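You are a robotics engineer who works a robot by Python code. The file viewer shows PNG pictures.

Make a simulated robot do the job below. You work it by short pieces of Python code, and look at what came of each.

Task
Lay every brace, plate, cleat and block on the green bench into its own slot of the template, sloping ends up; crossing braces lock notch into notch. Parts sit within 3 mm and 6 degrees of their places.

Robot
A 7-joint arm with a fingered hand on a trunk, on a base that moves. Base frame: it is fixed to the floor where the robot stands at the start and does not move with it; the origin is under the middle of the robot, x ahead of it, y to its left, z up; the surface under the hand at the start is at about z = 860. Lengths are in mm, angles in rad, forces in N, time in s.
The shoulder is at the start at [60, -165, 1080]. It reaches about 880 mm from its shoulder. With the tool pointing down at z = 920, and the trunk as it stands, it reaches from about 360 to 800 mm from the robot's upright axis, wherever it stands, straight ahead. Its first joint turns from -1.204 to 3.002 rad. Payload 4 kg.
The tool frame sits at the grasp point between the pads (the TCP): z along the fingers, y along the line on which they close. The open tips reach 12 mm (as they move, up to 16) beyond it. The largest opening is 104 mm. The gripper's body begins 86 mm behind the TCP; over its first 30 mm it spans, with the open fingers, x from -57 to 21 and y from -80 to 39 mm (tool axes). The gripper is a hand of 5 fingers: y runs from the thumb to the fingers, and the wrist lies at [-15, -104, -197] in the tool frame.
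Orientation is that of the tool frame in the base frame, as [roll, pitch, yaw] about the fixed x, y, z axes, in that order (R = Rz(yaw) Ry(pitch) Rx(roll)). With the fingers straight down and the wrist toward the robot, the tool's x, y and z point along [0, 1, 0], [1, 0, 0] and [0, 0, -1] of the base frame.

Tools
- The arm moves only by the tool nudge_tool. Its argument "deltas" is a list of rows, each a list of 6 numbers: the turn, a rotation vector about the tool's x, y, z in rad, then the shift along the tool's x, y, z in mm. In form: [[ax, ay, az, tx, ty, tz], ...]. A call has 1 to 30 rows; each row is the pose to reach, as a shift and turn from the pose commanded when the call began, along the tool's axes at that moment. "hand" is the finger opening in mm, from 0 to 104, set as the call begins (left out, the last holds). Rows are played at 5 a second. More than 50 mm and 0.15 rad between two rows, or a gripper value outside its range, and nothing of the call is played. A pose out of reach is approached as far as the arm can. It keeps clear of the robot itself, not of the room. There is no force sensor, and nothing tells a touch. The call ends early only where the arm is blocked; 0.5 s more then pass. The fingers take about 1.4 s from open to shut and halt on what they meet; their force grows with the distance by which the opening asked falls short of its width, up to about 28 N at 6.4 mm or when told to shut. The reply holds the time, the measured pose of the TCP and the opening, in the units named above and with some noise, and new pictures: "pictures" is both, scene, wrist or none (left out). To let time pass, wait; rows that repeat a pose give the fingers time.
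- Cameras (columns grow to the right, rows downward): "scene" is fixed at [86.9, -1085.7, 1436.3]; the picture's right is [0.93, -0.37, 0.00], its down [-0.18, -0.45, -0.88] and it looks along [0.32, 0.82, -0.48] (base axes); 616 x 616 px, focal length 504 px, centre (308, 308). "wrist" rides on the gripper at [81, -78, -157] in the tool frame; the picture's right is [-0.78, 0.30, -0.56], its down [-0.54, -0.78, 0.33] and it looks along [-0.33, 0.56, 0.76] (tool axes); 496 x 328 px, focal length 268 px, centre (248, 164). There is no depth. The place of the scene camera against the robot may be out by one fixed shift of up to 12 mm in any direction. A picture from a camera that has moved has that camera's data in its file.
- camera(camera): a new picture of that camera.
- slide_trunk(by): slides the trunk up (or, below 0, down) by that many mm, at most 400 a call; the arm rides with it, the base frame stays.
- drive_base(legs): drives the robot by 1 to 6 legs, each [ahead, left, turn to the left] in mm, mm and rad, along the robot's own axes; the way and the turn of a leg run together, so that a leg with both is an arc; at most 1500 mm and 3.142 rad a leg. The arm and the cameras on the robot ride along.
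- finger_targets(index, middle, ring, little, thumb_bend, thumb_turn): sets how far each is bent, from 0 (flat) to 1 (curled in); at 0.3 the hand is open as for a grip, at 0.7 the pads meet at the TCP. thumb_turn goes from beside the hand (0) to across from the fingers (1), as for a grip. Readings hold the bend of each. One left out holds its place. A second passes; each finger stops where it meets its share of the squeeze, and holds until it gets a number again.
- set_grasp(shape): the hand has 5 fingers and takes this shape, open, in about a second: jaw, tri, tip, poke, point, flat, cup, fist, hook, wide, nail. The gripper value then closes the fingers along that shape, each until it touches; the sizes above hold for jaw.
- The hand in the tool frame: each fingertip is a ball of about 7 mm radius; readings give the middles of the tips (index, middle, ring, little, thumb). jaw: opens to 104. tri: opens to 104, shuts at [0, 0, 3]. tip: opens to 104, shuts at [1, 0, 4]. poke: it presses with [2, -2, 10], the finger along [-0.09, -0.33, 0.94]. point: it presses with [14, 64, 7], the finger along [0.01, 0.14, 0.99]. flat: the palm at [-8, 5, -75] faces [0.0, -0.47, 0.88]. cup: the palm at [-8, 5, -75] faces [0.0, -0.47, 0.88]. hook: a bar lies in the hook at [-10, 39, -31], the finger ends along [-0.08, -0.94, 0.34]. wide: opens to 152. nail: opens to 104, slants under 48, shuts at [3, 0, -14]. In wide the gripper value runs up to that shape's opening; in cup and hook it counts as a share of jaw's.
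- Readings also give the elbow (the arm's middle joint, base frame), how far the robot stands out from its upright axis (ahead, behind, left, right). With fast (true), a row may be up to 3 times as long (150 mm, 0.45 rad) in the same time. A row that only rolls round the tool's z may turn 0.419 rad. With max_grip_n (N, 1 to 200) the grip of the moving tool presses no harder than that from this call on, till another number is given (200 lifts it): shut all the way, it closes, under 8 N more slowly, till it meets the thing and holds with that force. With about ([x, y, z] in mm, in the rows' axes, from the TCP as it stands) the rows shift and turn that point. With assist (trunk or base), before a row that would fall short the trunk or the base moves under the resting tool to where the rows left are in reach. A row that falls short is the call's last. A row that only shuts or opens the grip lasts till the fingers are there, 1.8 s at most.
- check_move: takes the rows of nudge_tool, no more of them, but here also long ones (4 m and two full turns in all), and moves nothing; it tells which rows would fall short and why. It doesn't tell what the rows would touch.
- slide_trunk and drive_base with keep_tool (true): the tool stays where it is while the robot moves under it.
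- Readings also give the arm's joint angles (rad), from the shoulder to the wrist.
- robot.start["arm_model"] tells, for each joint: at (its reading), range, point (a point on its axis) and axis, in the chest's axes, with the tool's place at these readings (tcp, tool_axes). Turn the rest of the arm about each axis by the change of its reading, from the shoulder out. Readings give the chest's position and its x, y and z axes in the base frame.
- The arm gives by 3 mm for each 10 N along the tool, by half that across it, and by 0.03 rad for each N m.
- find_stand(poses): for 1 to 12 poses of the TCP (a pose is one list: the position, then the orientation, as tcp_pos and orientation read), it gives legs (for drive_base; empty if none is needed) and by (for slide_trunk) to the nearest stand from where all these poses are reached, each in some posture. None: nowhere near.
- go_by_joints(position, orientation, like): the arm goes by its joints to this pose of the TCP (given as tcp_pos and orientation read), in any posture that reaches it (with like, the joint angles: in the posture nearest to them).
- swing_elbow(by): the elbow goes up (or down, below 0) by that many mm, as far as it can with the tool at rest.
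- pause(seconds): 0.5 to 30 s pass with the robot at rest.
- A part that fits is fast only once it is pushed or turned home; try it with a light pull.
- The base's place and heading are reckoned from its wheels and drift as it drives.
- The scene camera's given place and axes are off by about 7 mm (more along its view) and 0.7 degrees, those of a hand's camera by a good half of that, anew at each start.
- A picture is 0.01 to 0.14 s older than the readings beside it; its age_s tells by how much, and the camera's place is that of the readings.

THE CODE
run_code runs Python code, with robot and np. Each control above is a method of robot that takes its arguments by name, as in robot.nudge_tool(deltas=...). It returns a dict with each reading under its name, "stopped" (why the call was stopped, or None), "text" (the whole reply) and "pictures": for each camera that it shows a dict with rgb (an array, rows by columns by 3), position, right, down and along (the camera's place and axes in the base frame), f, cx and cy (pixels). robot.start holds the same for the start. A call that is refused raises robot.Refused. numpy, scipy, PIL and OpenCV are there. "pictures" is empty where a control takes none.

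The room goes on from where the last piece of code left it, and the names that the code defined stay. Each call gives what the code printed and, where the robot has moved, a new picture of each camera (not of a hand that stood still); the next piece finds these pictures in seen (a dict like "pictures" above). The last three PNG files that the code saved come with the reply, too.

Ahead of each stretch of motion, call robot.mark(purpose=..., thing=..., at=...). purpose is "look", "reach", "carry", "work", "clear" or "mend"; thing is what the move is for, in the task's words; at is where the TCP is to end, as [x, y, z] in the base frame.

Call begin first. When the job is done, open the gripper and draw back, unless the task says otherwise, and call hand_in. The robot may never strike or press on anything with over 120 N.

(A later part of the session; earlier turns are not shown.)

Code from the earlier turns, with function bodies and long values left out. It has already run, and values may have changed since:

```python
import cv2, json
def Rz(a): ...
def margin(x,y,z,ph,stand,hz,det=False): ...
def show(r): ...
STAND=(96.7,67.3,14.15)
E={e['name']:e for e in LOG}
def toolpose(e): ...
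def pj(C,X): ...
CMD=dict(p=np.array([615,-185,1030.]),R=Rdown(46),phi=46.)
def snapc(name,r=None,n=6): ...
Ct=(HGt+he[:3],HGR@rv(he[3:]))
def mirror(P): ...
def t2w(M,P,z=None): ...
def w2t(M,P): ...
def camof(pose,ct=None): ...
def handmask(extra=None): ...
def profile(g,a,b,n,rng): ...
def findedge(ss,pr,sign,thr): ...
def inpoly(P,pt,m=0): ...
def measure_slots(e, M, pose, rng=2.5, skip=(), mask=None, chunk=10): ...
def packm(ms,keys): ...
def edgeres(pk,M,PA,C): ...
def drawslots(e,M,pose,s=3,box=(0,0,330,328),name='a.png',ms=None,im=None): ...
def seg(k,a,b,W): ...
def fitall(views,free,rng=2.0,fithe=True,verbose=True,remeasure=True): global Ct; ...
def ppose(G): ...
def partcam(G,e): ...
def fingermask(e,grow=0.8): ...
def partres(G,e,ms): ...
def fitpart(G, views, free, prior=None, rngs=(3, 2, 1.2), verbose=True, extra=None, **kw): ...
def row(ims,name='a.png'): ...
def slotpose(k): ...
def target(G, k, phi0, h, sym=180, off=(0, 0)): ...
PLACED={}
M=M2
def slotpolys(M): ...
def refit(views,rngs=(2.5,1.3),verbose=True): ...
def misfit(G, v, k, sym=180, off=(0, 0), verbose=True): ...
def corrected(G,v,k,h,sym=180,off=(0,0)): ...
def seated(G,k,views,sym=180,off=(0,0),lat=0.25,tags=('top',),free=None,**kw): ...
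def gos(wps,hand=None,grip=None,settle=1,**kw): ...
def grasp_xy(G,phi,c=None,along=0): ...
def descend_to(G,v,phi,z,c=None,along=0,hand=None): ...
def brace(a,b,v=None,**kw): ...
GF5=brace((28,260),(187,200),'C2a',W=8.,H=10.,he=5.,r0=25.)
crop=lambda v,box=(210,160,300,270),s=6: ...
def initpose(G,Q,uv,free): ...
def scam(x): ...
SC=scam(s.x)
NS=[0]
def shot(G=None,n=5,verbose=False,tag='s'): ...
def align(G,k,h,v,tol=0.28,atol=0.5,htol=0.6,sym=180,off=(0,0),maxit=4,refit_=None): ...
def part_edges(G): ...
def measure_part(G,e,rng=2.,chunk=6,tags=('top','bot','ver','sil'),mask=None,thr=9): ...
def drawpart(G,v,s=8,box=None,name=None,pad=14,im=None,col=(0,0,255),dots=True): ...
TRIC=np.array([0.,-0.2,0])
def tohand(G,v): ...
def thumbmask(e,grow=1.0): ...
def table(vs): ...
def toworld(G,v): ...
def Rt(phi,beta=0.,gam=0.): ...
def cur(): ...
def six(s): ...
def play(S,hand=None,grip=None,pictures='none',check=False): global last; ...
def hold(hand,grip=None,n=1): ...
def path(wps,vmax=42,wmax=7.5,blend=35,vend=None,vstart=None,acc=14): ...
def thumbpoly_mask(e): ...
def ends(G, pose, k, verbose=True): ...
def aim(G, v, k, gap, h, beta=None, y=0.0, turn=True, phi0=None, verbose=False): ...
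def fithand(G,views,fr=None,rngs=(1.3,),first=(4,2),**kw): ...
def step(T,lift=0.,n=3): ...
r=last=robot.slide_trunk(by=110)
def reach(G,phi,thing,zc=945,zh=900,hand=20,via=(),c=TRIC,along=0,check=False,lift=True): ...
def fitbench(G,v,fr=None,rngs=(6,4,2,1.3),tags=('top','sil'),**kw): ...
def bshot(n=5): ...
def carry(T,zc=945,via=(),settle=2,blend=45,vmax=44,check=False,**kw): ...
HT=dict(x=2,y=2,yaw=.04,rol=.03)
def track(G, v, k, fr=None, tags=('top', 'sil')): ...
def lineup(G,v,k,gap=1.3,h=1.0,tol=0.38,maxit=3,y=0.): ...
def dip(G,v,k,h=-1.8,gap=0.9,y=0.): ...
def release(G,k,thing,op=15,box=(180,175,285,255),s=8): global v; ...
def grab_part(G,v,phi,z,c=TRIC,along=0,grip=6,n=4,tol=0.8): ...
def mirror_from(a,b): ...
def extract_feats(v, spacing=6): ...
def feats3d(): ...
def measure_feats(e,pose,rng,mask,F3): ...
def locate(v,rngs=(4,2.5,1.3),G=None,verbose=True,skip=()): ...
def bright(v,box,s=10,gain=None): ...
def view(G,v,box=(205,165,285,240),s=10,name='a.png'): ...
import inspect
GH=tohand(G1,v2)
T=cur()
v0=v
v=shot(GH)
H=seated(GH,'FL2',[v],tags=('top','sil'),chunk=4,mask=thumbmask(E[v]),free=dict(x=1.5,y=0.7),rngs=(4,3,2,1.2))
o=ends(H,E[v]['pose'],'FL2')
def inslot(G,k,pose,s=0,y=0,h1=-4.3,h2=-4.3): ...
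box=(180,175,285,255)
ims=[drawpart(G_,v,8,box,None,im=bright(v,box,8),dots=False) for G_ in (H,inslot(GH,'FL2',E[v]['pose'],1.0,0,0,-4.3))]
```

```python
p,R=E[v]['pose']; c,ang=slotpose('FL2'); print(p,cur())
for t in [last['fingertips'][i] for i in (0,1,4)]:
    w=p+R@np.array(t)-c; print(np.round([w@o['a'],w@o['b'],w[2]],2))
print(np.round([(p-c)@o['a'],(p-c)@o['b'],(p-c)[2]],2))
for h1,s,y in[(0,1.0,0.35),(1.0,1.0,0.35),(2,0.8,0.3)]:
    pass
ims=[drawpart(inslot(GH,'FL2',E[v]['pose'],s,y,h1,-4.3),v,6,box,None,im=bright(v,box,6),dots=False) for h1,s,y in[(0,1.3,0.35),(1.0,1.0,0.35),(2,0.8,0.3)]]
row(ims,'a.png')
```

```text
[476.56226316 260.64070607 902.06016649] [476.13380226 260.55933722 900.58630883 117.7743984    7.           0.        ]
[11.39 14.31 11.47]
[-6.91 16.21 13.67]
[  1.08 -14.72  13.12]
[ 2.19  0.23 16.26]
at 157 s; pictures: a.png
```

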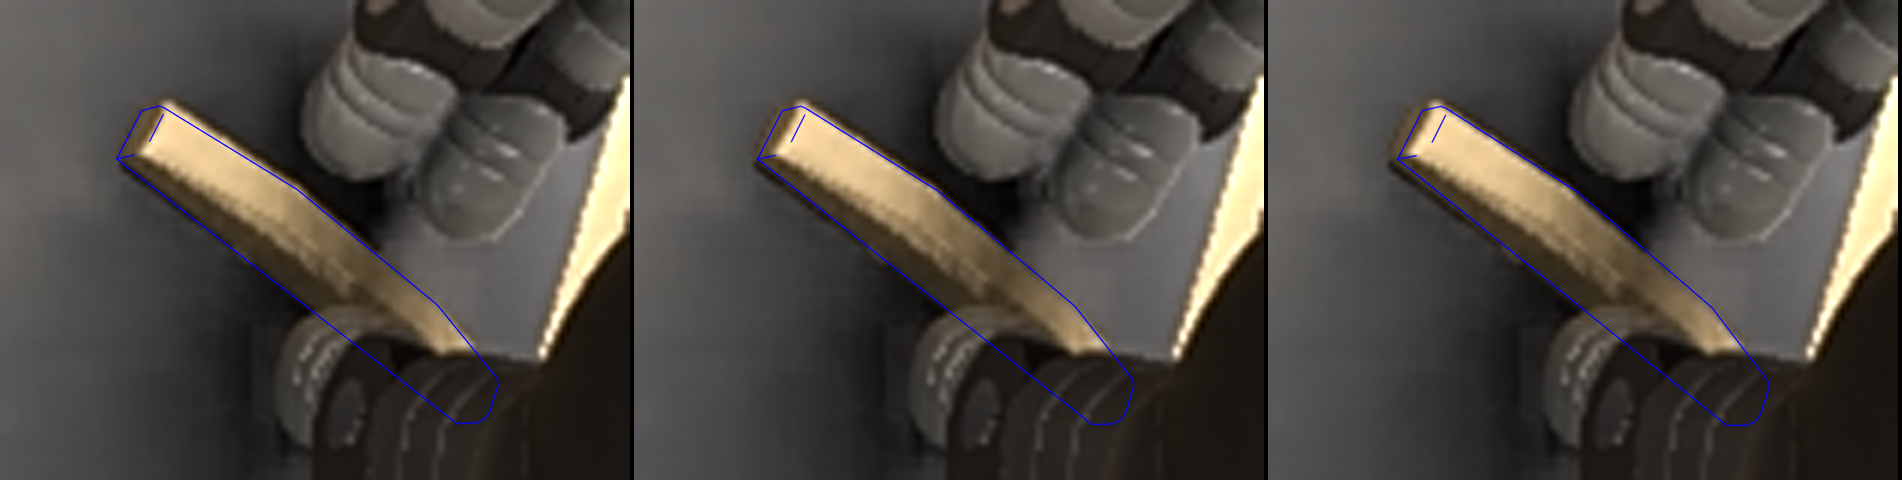

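```python
robot.mark(purpose='mend',thing='finger brace',at=[float(c[0]),float(c[1]),898.8])
off=E[v]['pose'][0]-E[v]['cmd'][0]; off[2]=0.8
T=cur(); T[4]=0; T[3]-=0.3; T[:3]=c+o['a']*3.0+o['b']*0.5+[0,0,13.3]-off
gos([T],settle=1,vend=3,acc=5,vstart=4); v=shot(None); table([v]); 
p,R=E[v]['pose']; print(np.round([(p-c)@o['a'],(p-c)@o['b'],(p-c)[2]],2))
H=seated(GH,'FL2',[v],tags=('top','sil'),chunk=4,mask=thumbmask(E[v]),free=dict(x=1.5,y=0.4),rngs=(4,3,2,1.2)); ends(H,E[v]['pose'],'FL2'); view(H,v,box,8)
```

```text
t 158.5 tcp [476.4 261.6 899.1] phi 117.42 z-ax [-0.003  0.    -1.   ] open 14.9 stopped None
  q [1.164, 0.335, -1.972, 1.433, 1.838, -0.525, -0.997] elbow [506.1, -93.8, 1272.2] chest [98.6, 71.0, 1408.0]
  s56 t 158.5 off[0.38 0.61 0.18 2.92 3.23 1.08] [1.164, 0.335, -1.972, 1.433, 1.838, -0.525, -0.997]
[ 2.82  1.   12.68]
n 15 med 0.08 out 0 | x 476.74(0.30) y 261.42(0.39) z 882.97(0.78) yaw 24.82(0.54)deg pit 5.32(1.11)deg rol 0.81(1.57)deg
FL2 off along -1.70 across 0.86 height -2.84 turn -0.23 deg; pitch -5.32 roll 0.81 world [-1.9   0.05 -2.84]
FL2 lead gap -1.29 y 0.98 h 0.03 | tail gap 2.11 y 0.73 h -5.71 | turn -0.23 roll -0.8
at 158 s; pictures: scene, wrist, a.png
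```

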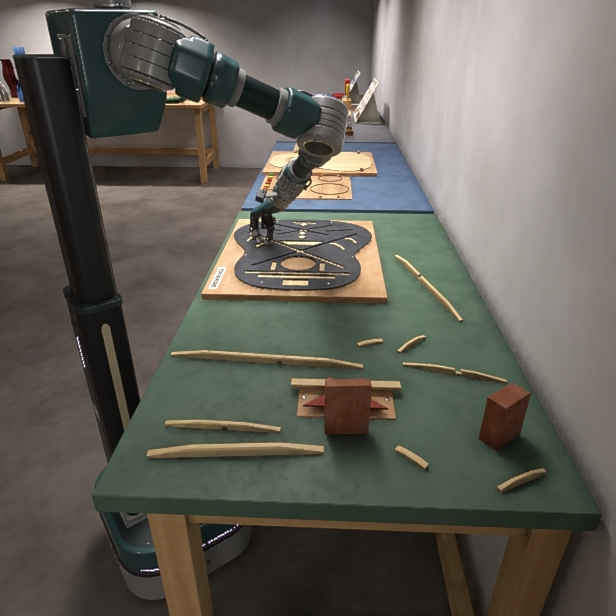

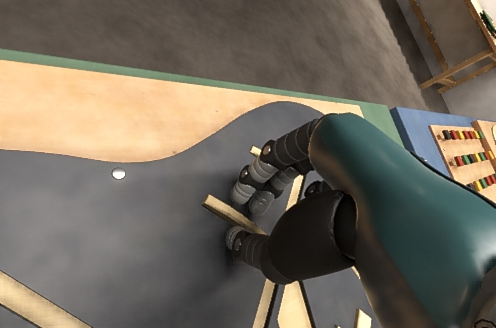

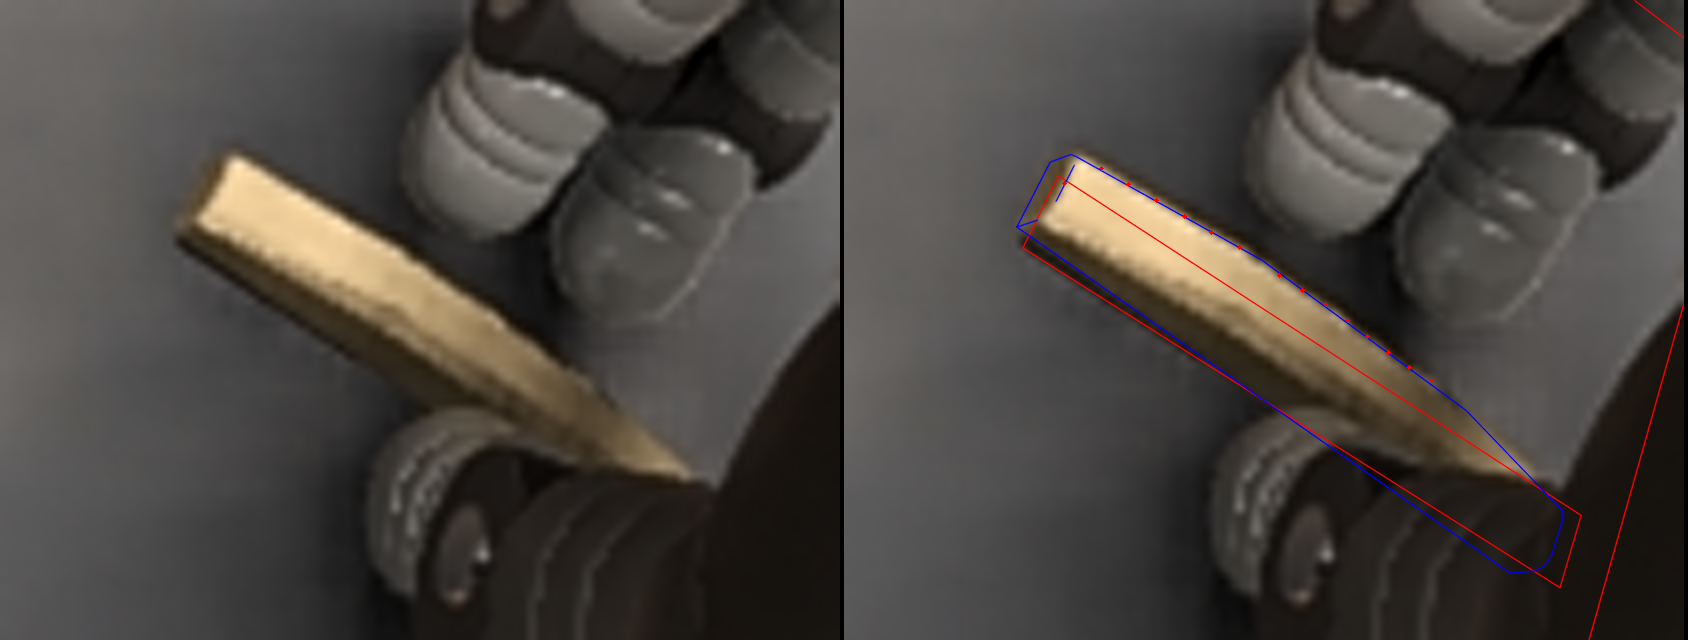

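```python
hold(0,4,n=3); v1=shot(None)
T=cur(); T[:3]+=-o['a']*1.3-o['b']*0.5; play([T,T,T]); v2=shot(None); table([v,v1,v2]); print(last['fingertips'],last['opening'])
ims=[]
for w in (v1,v2):
    H=seated(GH,'FL2',[w],tags=('top','sil'),chunk=4,mask=thumbmask(E[w]),free=dict(x=1.5,y=0.4),rngs=(4,3,2,1.2)); ends(H,E[w]['pose'],'FL2')
    ims.append(drawslots(E[w],M,E[w]['pose'],8,box,name=None,im=bright(w,box,8)))
row(ims,'a.png'); v=v2
```

```text
t 159.6 open 2.8 tips [[9.6, 10.1, 4.0], [-8.0, 7.1, 2.8], [-0.1, -10.3, 2.8]]
  s56 t 158.5 off[0.38 0.61 0.18 2.92 3.23 1.08] [1.164, 0.335, -1.972, 1.433, 1.838, -0.525, -0.997]
  s57 t 159.6 off[0.84 0.18 0.79 2.92 1.67 0.65] dcmd[0.00 0.00 0.00 0.00] dact[ 0.45 -0.43  0.60 -0.43] [1.166, 0.337, -1.974, 1.435, 1.836, -0.525, -0.993]
  s58 t 160.3 off[-0.23  0.38  1.62  2.63  1.96  0.88] dcmd[1.39 0.10 0.00 0.00] dact[0.32 0.30 0.84 0.23] [1.166, 0.335, -1.97, 1.433, 1.84, -0.529, -0.997]
[[9.0, 8.2, 4.1], [-8.5, 5.8, 4.3], [-25.0, -5.6, -62.6], [-35.8, -6.4, -66.5], [0.2, -8.2, 3.2]] 0.0
n 11 med 0.10 out 0 | x 476.63(0.32) y 261.41(0.39) z 882.69(0.86) yaw 24.81(0.54)deg pit 6.03(1.27)deg rol 0.66(1.62)deg
FL2 off along -1.80 across 0.90 height -3.11 turn -0.25 deg; pitch -6.03 roll 0.66 world [-2.01  0.05 -3.11]
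FL2 lead gap -1.35 y 1.03 h 0.14 | tail gap 2.25 y 0.77 h -6.36 | turn -0.25 roll -0.7
n 10 med 0.04 out 1 | x 476.46(0.35) y 261.40(0.39) z 881.91(0.95) yaw 24.77(0.54)deg pit 7.66(1.43)deg rol 0.40(1.63)deg
FL2 off along -1.97 across 0.96 height -3.89 turn -0.28 deg; pitch -7.66 roll 0.40 world [-2.19  0.03 -3.89]
FL2 lead gap -1.42 y 1.11 h 0.23 | tail gap 2.52 y 0.81 h -8.02 | turn -0.28 roll -0.4
at 160 s; pictures: scene, wrist, a.png
```

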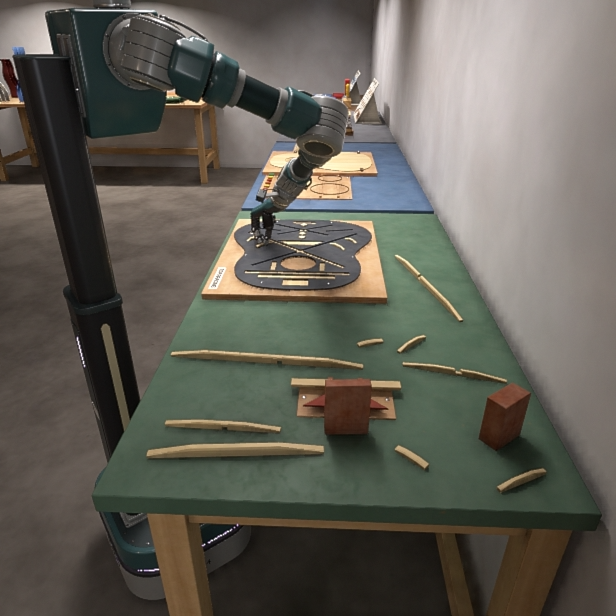

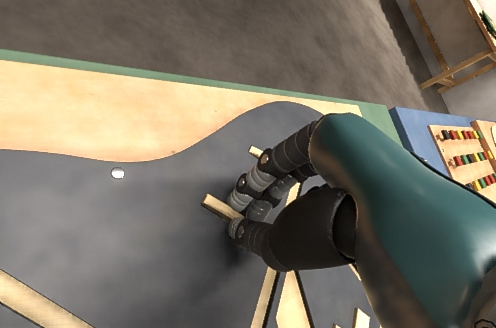

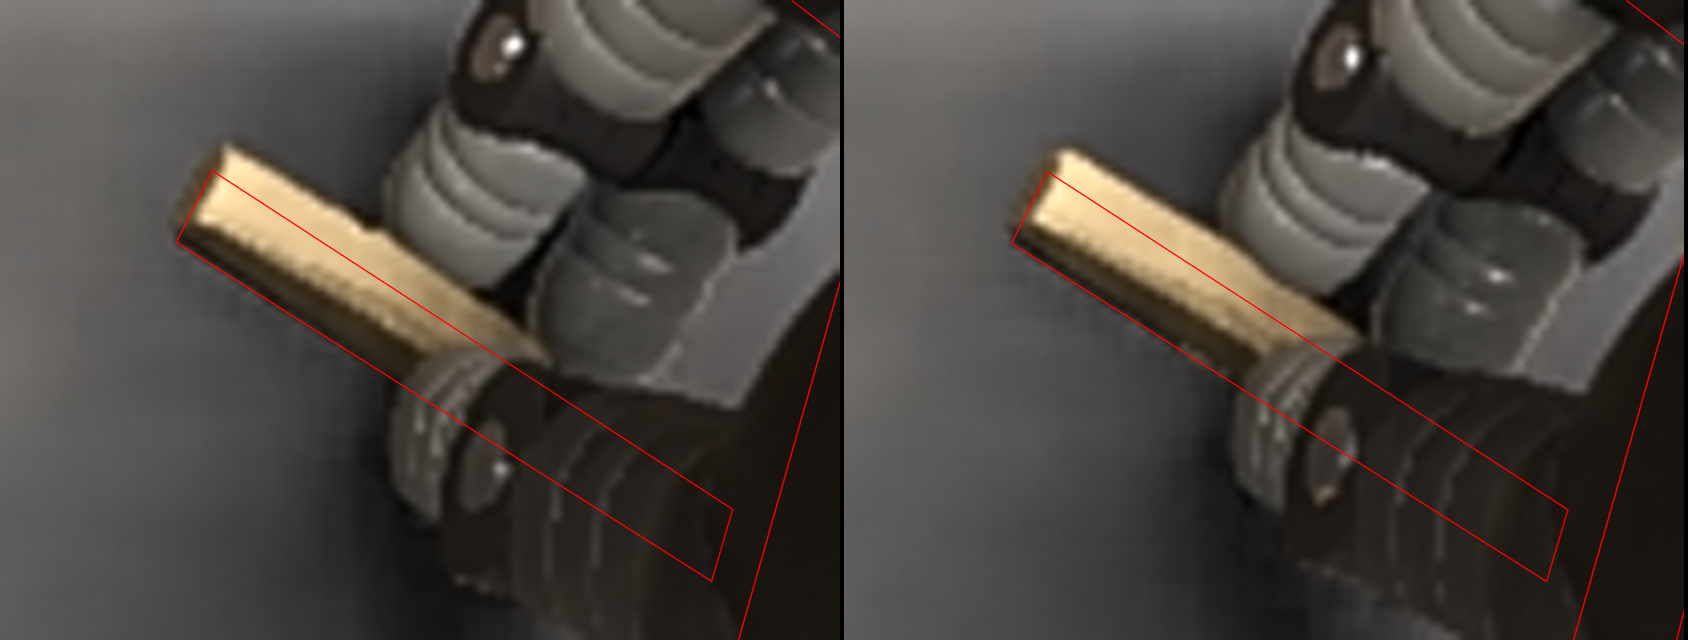

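```python
T=cur(); A=T.copy(); A[:3]+=-o['a']*1.2-o['b']*0.3; T[:3]+=-o['a']*2.2-o['b']*0.4; play([A,T,T,T]); v2=shot(None); table([v,v2]); print(last['fingertips'],last['opening'])
ims=[]
for w in (v,v2):
    H=seated(GH,'FL2',[w],tags=('top','sil'),chunk=4,mask=thumbmask(E[w]),free=dict(x=1.5,y=0.4),rngs=(4,3,2,1.2)); ends(H,E[w]['pose'],'FL2')
    ims.append(drawslots(E[w],M,E[w]['pose'],8,box,name=None,im=bright(w,box,8)))
row(ims,'a.png'); v=v2
```

```text
s58 t 160.3 off[-0.23  0.38  1.62  2.63  1.96  0.88] [1.166, 0.335, -1.97, 1.433, 1.84, -0.529, -0.997]
  s59 t 161.2 off[-0.38  0.64  1.38  2.95  3.42  1.14] dcmd[2.16 0.57 0.00 0.00] dact[ 2.02  0.83 -0.24  0.26] [1.161, 0.333, -1.962, 1.422, 1.845, -0.538, -1.009]
[[7.9, 7.7, 4.3], [-8.4, 6.7, 3.7], [-25.5, -4.3, -63.1], [-35.8, -6.4, -66.5], [-0.8, -5.9, 2.5]] 0.0
n 10 med 0.04 out 1 | x 476.46(0.35) y 261.40(0.39) z 881.91(0.95) yaw 24.77(0.54)deg pit 7.66(1.43)deg rol 0.40(1.63)deg
FL2 off along -1.97 across 0.96 height -3.89 turn -0.28 deg; pitch -7.66 roll 0.40 world [-2.19  0.03 -3.89]
FL2 lead gap -1.42 y 1.11 h 0.23 | tail gap 2.52 y 0.81 h -8.02 | turn -0.28 roll -0.4
n 9 med 0.07 out 2 | x 478.14(0.37) y 261.33(0.39) z 880.09(1.19) yaw 24.94(0.54)deg pit 4.72(1.92)deg rol 0.10(1.66)deg
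FL2 off along -0.47 across 0.19 height -5.71 turn -0.12 deg; pitch -4.72 roll 0.10 world [-0.51 -0.03 -5.71]
FL2 lead gap -0.09 y 0.25 h -3.17 | tail gap 0.86 y 0.12 h -8.26 | turn -0.12 roll -0.1
at 161 s; pictures: scene, wrist, a.png
```

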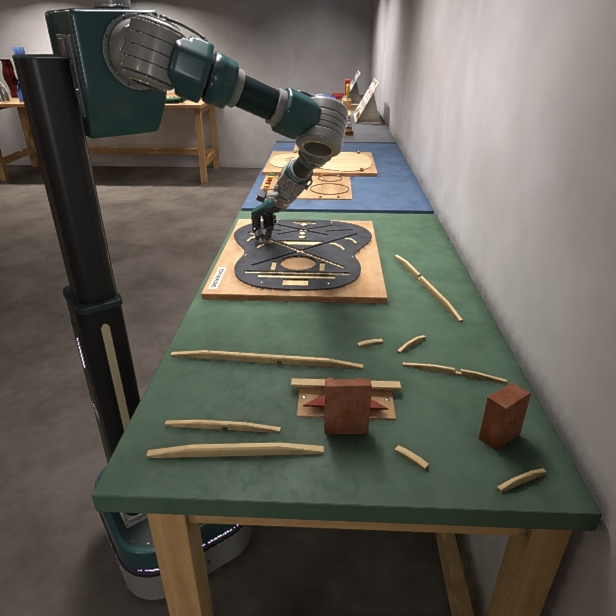

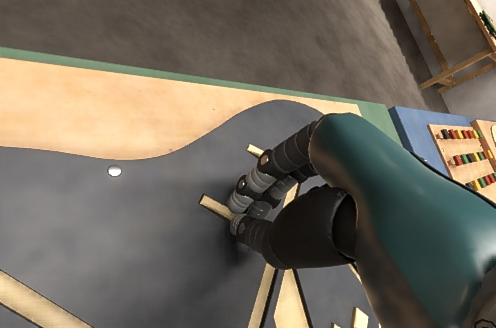

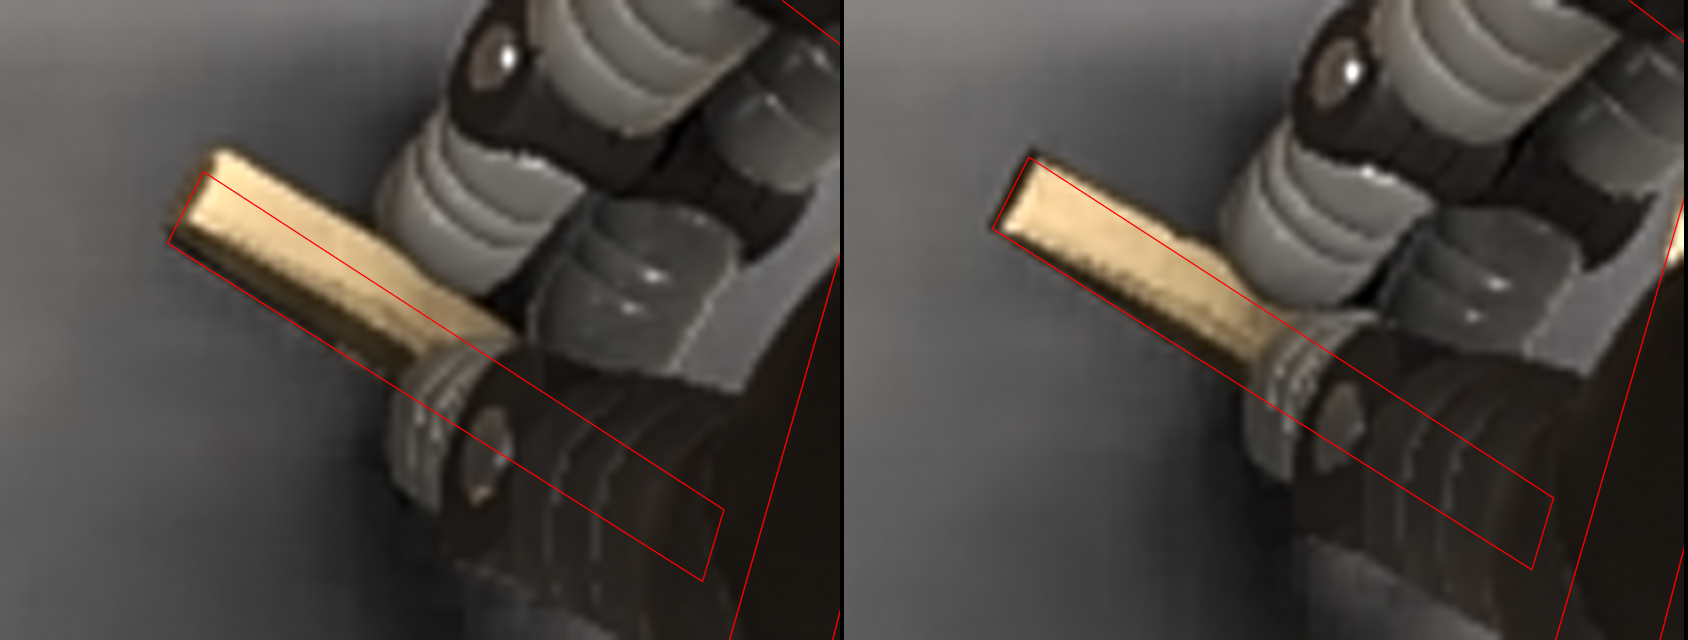

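```python
PLACED['FL2']=inslot(GH,'FL2',E[v]['pose'])
print({k:(np.round(w,2) if not isinstance(w,dict) else '') for k,w in GF5.items()})
for hz in (1408,1350,1298,1250,1200,1150):
    print(hz,[round(float(margin(*a,STAND,hz)),2) for a in [(619,-333,873,111),(737,297,900,78),(737,297,940,78),(539.6,-298,873,86),(578,60,900,156),(458,113,900,156),(446,-614,873,24),(446,-614,1010,24),(639,-450,875,52),(639,343,900,94),(188,-437,875,63),(627,349,900,38)]])
reach(GF5,111,'finger brace',zc=1010,zh=1010,check=True)
```

```text
{'x': np.float64(619.12), 'y': np.float64(-333.24), 'z': np.float64(859.2), 'yaw': np.float64(0.36), 'L': np.float64(88.82), 'W': np.float64(8.0), 'H': np.float64(12.29), 'he': np.float64(4.9), 'r0': np.float64(27.54), '_ms': ''}
1408 [-1.0, -1.0, 0.31, 0.65, 0.71, 0.85, -1.0, 0.46, -1.0, 0.39, 0.35, 0.48]
1350 [0.37, 0.44, 0.53, 0.59, 0.68, 0.84, -1.0, 0.5, -1.0, 0.5, 0.25, 0.54]
1298 [0.43, 0.55, 0.6, 0.52, 0.65, 0.73, 0.26, 0.46, 0.44, 0.56, 0.21, 0.58]
1250 [0.35, 0.61, 0.64, 0.5, 0.64, 0.65, 0.51, 0.38, 0.5, 0.6, 0.3, 0.6]
1200 [0.29, 0.64, 0.66, 0.39, 0.59, 0.59, 0.43, 0.43, 0.4, 0.63, 0.3, 0.61]
1150 [0.23, 0.66, 0.67, 0.3, 0.53, 0.56, 0.37, 0.37, 0.41, 0.64, 0.28, 0.62]
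every row is in reach
fingertips at the last pose, as now bent (base frame): [[610.0, -329.0, 1006.0], [626.0, -324.0, 1007.0], [645.0, -329.0, 1073.0], [656.0, -327.0, 1077.0], [622.0, -339.0, 1007.0]]
at 161 s; pictures: scene, wrist
```

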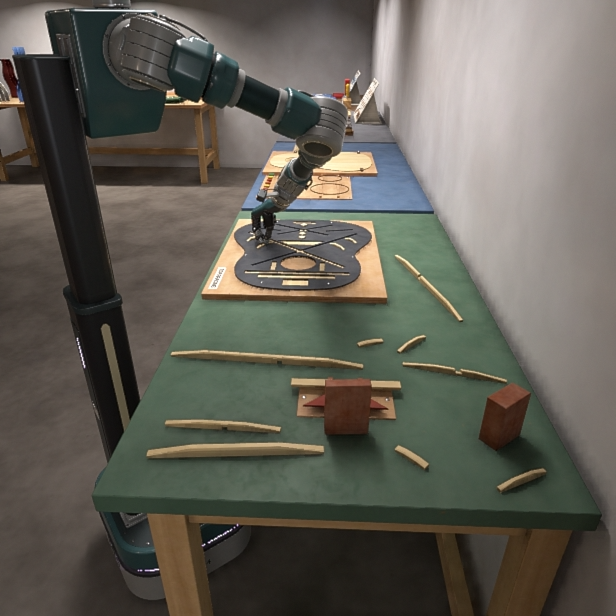

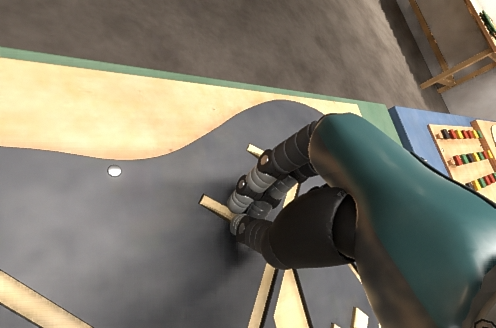

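```python
def trunk(by):
    global last
    r=robot.slide_trunk(by=by); CMD['p']=CMD['p']+np.array([0,0,by]); last=r; show(r); return r
def hover():
    NS[0]+=1; v='h'+str(NS[0]); e=snapc(v); e['pose']=toolpose(e); print('offset',np.round(e['pose'][0]-CMD['p'],1)); return v
gx,gy=grasp_xy(GF5,110.8,TRIC); p=CMD['p']
robot.mark(purpose='reach',thing='finger brace',at=[float(gx),float(gy),874.])
gos([(p[0],p[1],945,CMD['phi']),(gx,gy,1022,110.8)],hand=22,blend=40,vmax=48,acc=16,vstart=8,settle=0)
trunk(-120); v=hover(); GF5.pop('_ms',None); fitbench(GF5,v)
box2=(140,160,310,290); row([bright(v,box2,5),drawpart(GF5,v,5,box2,None)],'a.png')
```

```text
t 164.9 tcp [ 617.9 -333.8 1021.3] phi 111.18 z-ax [ 0.001  0.005 -1.   ] open 23.9 stopped None
  q [1.222, 1.243, -1.761, 0.866, 2.379, -1.492, -2.274] elbow [387.9, -347.6, 1357.3] chest [98.2, 67.5, 1407.0]
t 166.9 tcp [ 617.9 -333.2  903.5] phi 111.12 z-ax [-0.     0.001 -1.   ] open 23.9 stopped None
  q [1.253, 1.243, -1.805, 0.871, 2.393, -1.487, -2.276] elbow [386.8, -349.6, 1241.9] chest [97.6, 66.9, 1287.1]
offset [-1.1  0.9  1.6]
n 19 med 0.08 out 1 | x 618.53(0.14) y -331.85(0.10) yaw 19.90(0.20)deg
at 167 s; pictures: scene, wrist, a.png
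```

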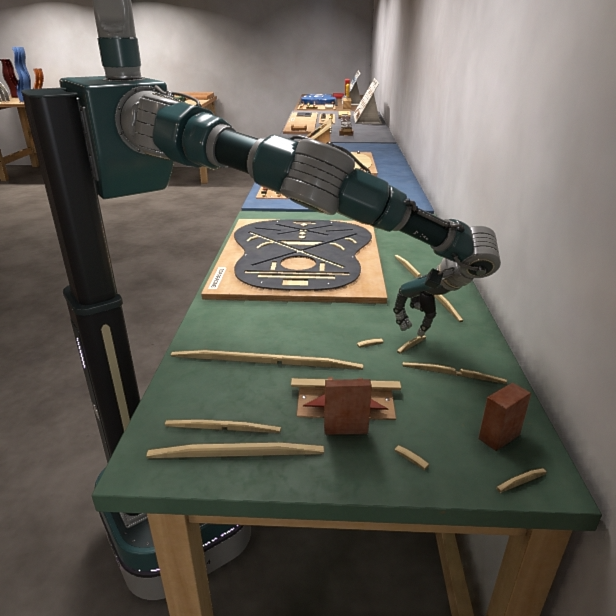

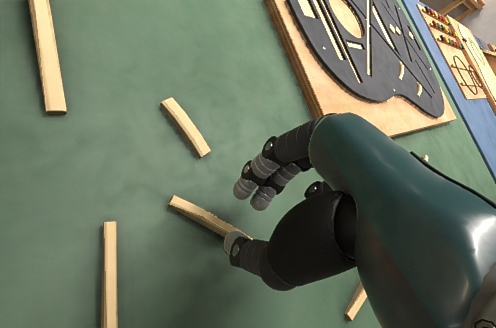

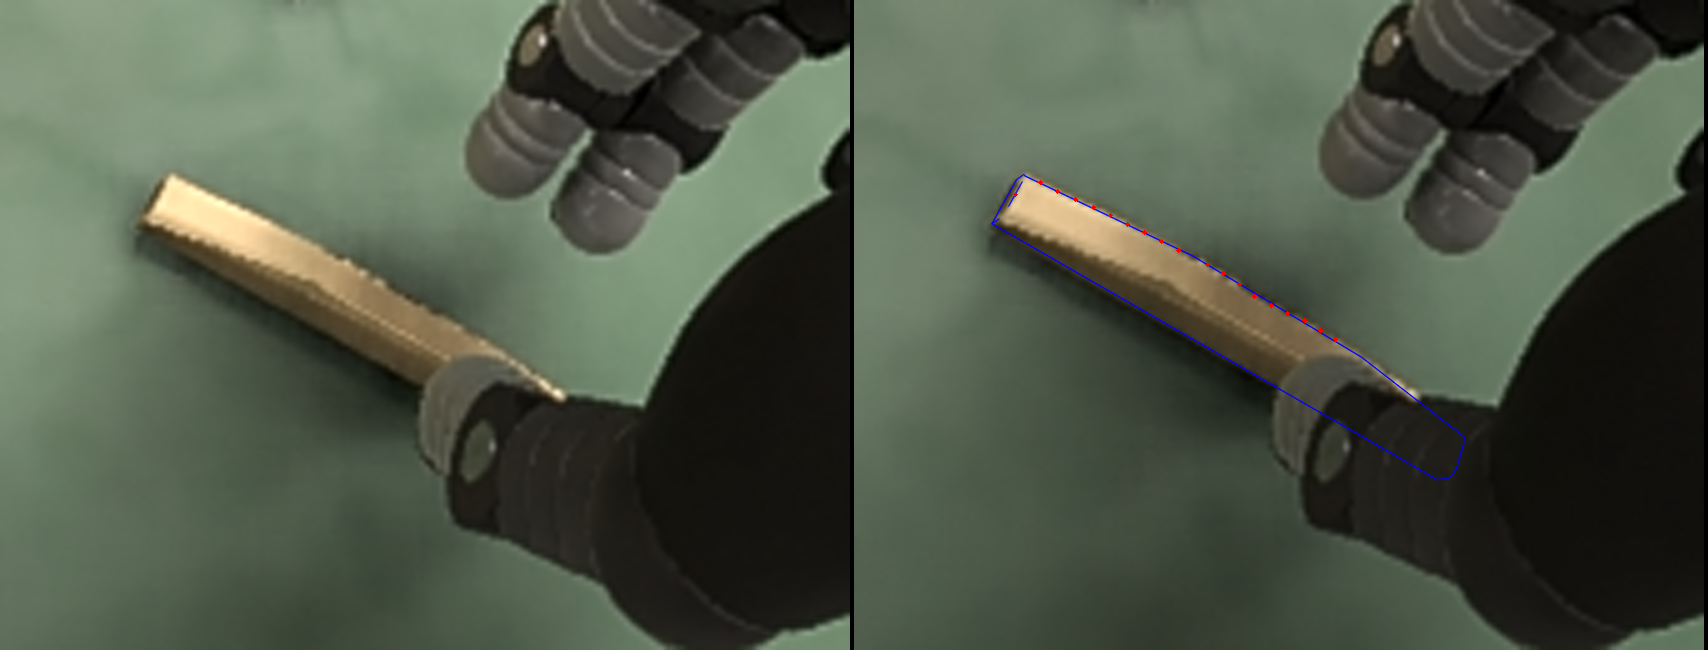

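```python
def grab2(G,v,phi,z,c=np.array([0.3,-0.4,0]),along=0,grip=6,n=4,bx=(160,160,290,260),s=6,fr=None):
    v1,v2=grab_part(G,v,phi,z,c=c,along=along,grip=grip,n=n,tol=1.1)
    G1={a:b for a,b in G.items() if a!='_ms'}; fitbench(G1,v1,rngs=(2,1.3))
    # height: mean of the three readings' offsets from the command
    dz=np.mean([E[w]['pose'][0][2]-E[w]['cmd'][0][2] for w in (v,v1,v1,v2)]); zz=CMD['p'][2]+dz
    GH=tohand(G1,v2); GH['z']+=zz-E[v2]['pose'][0][2]; fithand(GH,[v2],fr or HT); print({k:np.round(GH[k],3) for k in('x','y','z','yaw','pit','rol')})
    row([bright(v2,bx,s),drawpart(GH,v2,s,bx,None)],'a.png'); return GH,v1,v2
GF5['L']=87.9; fitbench(GF5,v)
GH,v1,v2=grab2(GF5,v,np.degrees(GF5['yaw'])+90,873.3)
```

```text
n 19 med 0.08 out 1 | x 618.10(0.14) y -332.02(0.10) yaw 19.86(0.20)deg
t 168.3 tcp [ 619.2 -330.6  872.6] phi 110.03 z-ax [ 0.     0.002 -1.   ] open 23.9 stopped None
  q [1.171, 1.19, -1.789, 0.794, 2.436, -1.456, -2.316] elbow [393.0, -339.7, 1225.9] chest [97.8, 66.9, 1287.1]
z error -0.1
t 170.4 open 5.2 tips [[9.5, 9.5, 3.7], [-9.0, 7.7, 4.4], [-0.1, -11.3, 3.1]]
z 873.2438630445981 873.1929214924851 cmd 872.2075115636013
n 24 med 0.12 out 1 | x 617.99(0.13) y -331.68(0.07) yaw 20.29(0.13)deg
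n 32 med 0.09 out 0 | x 1.74(0.14) y -0.74(0.18) yaw -183.60(0.22)deg rol -2.24(1.05)deg
{'x': np.float64(1.736), 'y': np.float64(-0.743), 'z': np.float64(14.158), 'yaw': np.float64(-3.204), 'pit': np.float64(-0.0), 'rol': np.float64(-0.039)}
at 170 s; pictures: scene, wrist, a.png
```

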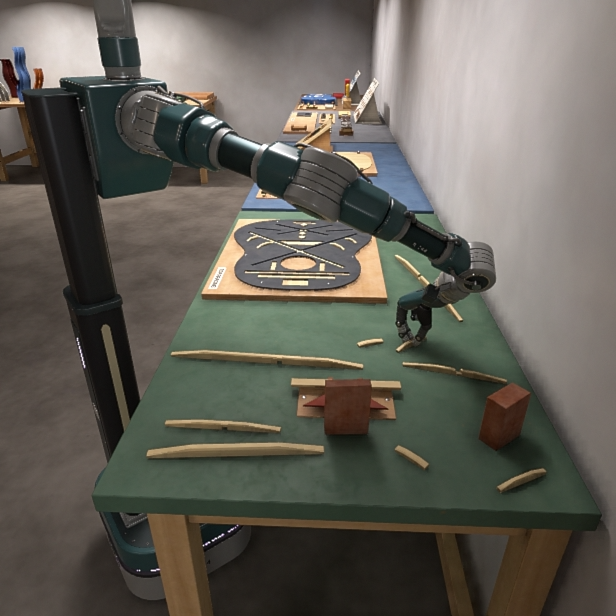

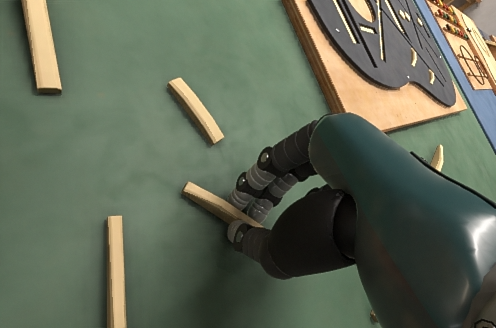

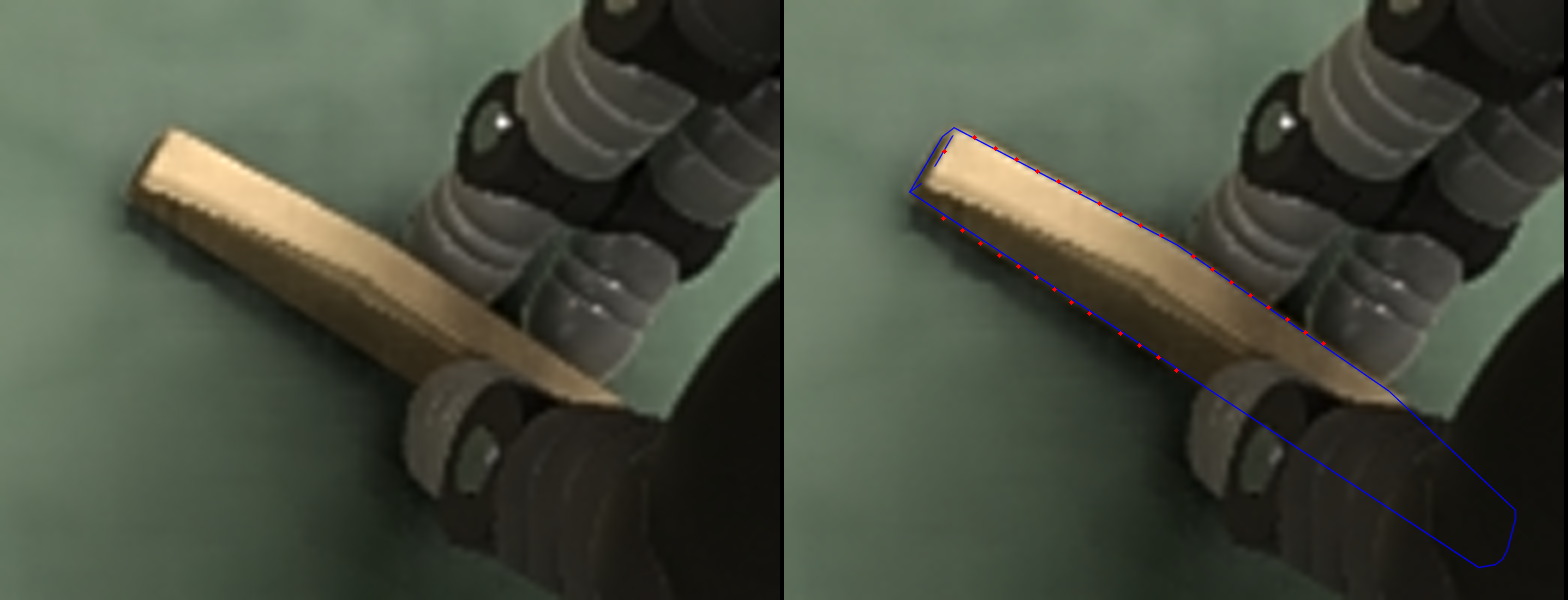

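```python
T=aim(GH,None,'FR3',1.6,4.,5.,phi0=78); print(T)
carry(T,zc=935,check=True)
robot.mark(purpose='carry',thing='finger brace',at=list(map(float,T[:3])))
carry(T,zc=935); v=shot(GH,verbose=True); fithand(GH,[v],HT); o=ends(GH,E[v]['pose'],'FR3'); bx=(160,160,290,260); view(GH,v,bx,6); print(last['fingertips'])
```

```text
[739.20476947 297.31886498 907.88790088  81.38295307   5.           0.        ]
every row is in reach
fingertips at the last pose, as now bent (base frame): [[731.0, 308.0, 904.0], [748.0, 304.0, 906.0], [756.0, 288.0, 974.0], [766.0, 286.0, 980.0], [737.0, 286.0, 906.0]]
t 174.9 tcp [738.9 298.4 910.4] phi 81.55 z-ax [ 0.082 -0.012 -0.997] open 0.1 stopped None
  q [1.398, 0.176, -1.89, 0.857, 2.061, -0.616, -0.771] elbow [527.7, -33.3, 1222.5] chest [100.3, 73.1, 1290.4]
s63 n 188 0 med 0.05 out 0 vs readings [ 0.8 -0.   0.1] [ 0.9 -1.5  0. ] sd [0.03 0.02 0.05] | vs cmd [0.46 2.08 2.1 ]
n 17 med 0.11 out 2 | x 1.56(1.99) y 1.05(0.26) yaw -185.68(0.27)deg rol -5.60(1.45)deg
FR3 lead gap 1.66 y 5.39 h 6.21 | tail gap -0.89 y 2.50 h 13.68 | turn -1.89 roll 5.2
[[8.3, 3.2, 4.6], [-9.1, 3.3, 4.3], [-24.8, -6.3, -60.3], [-35.9, -7.1, -66.3], [0.0, -6.4, 3.3]]
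at 177 s; pictures: scene, wrist, a.png
```

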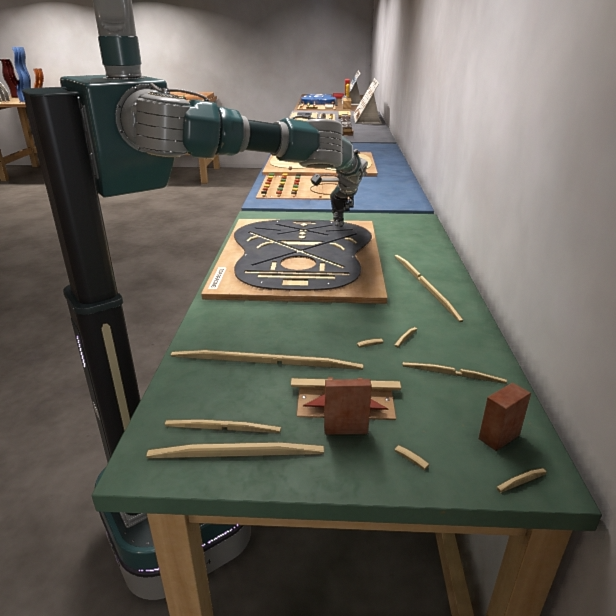

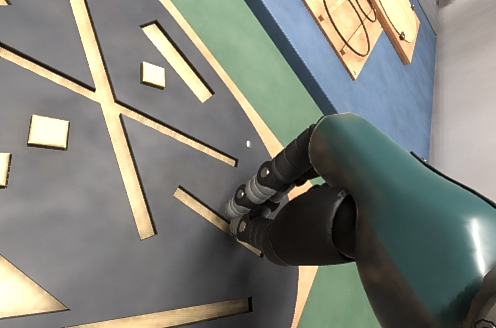

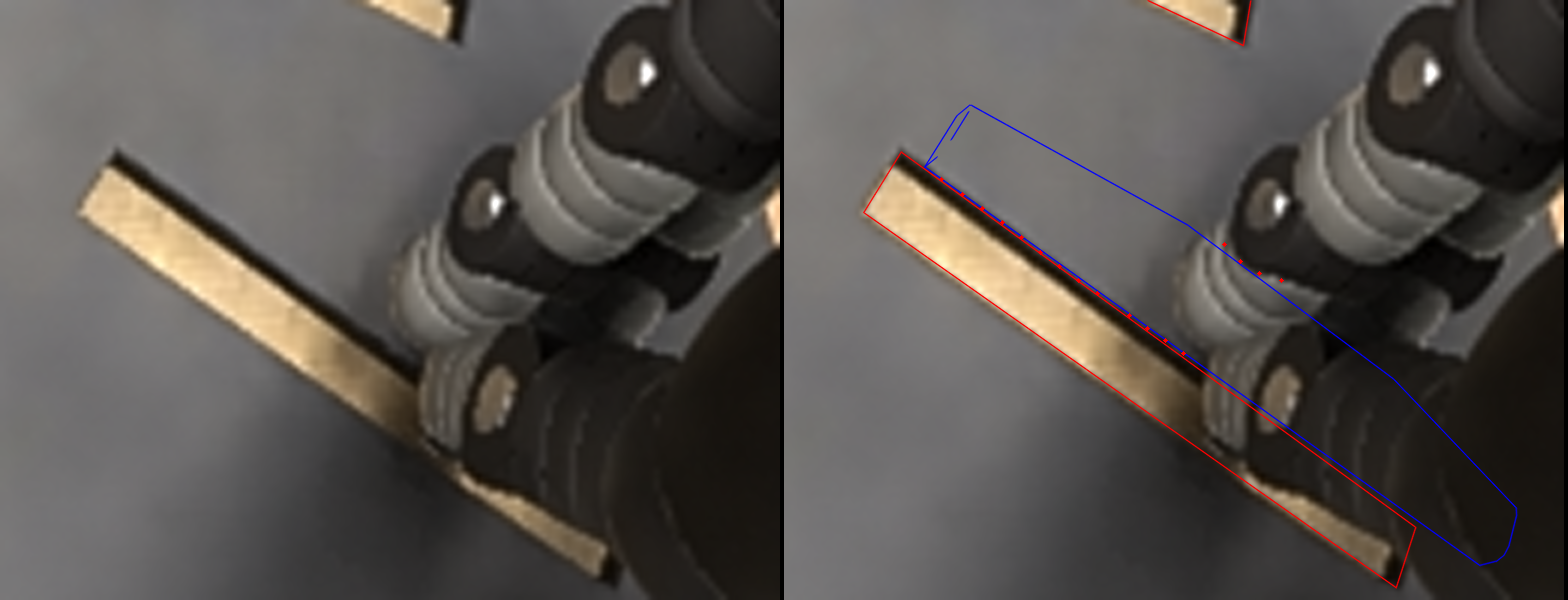

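```python
def scene(n=8):
    ps=[robot.camera(camera='scene')['pictures']['scene'] for i in range(n)]
    p=dict(ps[0]); p['rgb']=np.mean([q['rgb'].astype(float) for q in ps],0); return p
sp=scene()
from PIL import Image
def cr(img,box,s):
    x0,y0,x1,y1=box; return cv2.resize(np.clip(img[y0:y1,x0:x1],0,255).astype(np.uint8),None,fx=s,fy=s,interpolation=cv2.INTER_CUBIC)
a=cr(SC['rgb'],(350,315,440,365),9); b=cr(sp['rgb'],(350,315,440,365),9)
Image.fromarray(np.hstack([a,b])).save('a.png')
print({k:(v_ if k!='rgb' else '') for k,v_ in SC.items()})
# what the slip pictures hold: readings at the grip
print(E[v2]['r']['text'][:1500])
```

```text
{'rgb': '', 'position': array([   83.62181303, -1089.23810662,  1446.79393333]), 'right': array([ 0.93011249, -0.36727472,  0.00017643]), 'down': array([-0.17750361, -0.44994315, -0.87523918]), 'along': array([ 0.32153261,  0.81403958, -0.48369034]), 'f': 504.3, 'cx': 308.0, 'cy': 308.0}
time: 170.4
tcp_pos: [619.2, -330.7, 872.6]
orientation: [3.14, 0.001, -2.792]
opening: 5.2
shape: tri
bend: [0.68, 0.7, 1.0, 1.0, 0.67, 1.0]
fingertips: [[9.5, 9.5, 3.7], [-9.0, 7.7, 4.4], [-24.3, -7.1, -62.9], [-36.2, -6.9, -67.2], [-0.1, -11.3, 3.1]]
joint angles: [1.169, 1.19, -1.789, 0.794, 2.436, -1.456, -2.316]
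elbow: [393.0, -339.7, 1225.9]
joints allow a turn about the tool's z of: [1.396, -0.873]
trunk travel left (down, up): [-783.0, 127.0]
robot x, y, heading: [96.0, 71.7, 0.245]
stands out: [490.0, 240.0, 240.0, 686.0]
chest position: [97.8, 66.9, 1287.1]
chest axes: [[0.9697, 0.2442, -0.0019], [-0.2442, 0.9697, 0.0045], [0.0029, -0.0039, 1.0]]
at 181 s; pictures: a.png
```

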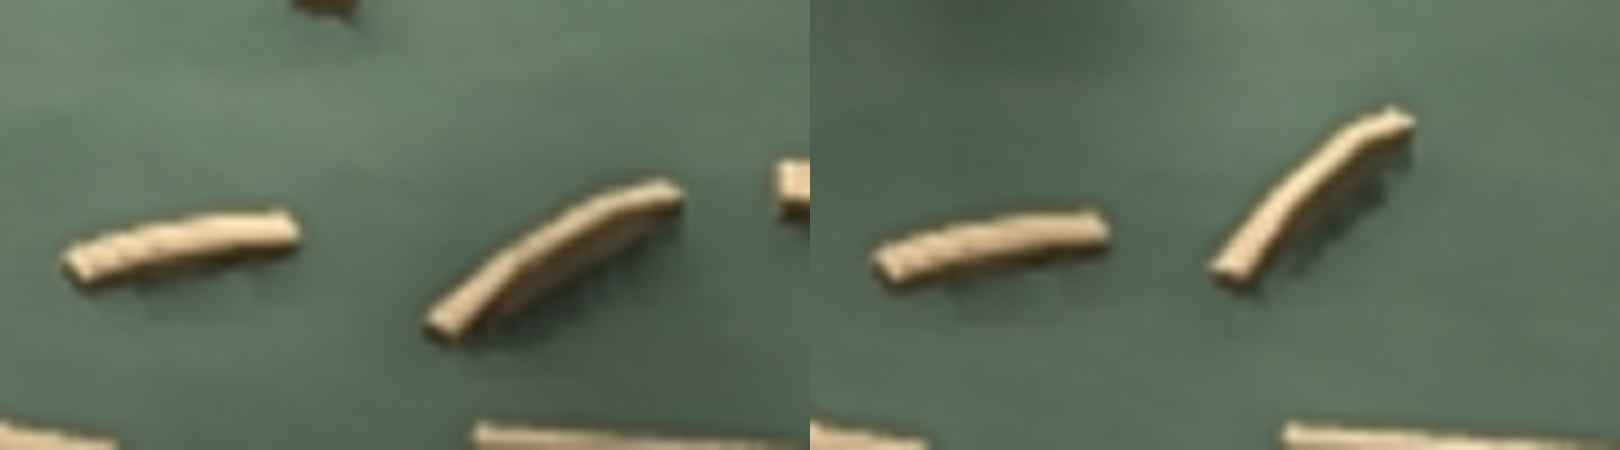

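```python
print([k for k in E][-12:])
def viewsof(G,maxd=420):
    out=[]
    for k,e in E.items():
        if 'pose' not in e: continue
        try: cp=camof(e['pose']) 
        except Exception as ex: print('err',ex); break
        out.append((k,cp))
    return out
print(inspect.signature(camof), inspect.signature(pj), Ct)
ims=[bright('g61',(170,170,280,250),8),bright('h60',(160,185,270,265),8)]
row(ims,'a.png')
row([bright('g61',(150,65,240,155),9),bright('g61',(0,0,90,110),7)],'b.png')
```

```text
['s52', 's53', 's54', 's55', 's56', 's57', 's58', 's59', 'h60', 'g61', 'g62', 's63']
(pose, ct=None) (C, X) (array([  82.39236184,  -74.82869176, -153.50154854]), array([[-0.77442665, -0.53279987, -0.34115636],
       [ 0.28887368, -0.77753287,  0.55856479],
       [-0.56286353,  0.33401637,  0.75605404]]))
at 181 s; pictures: a.png, b.png
```

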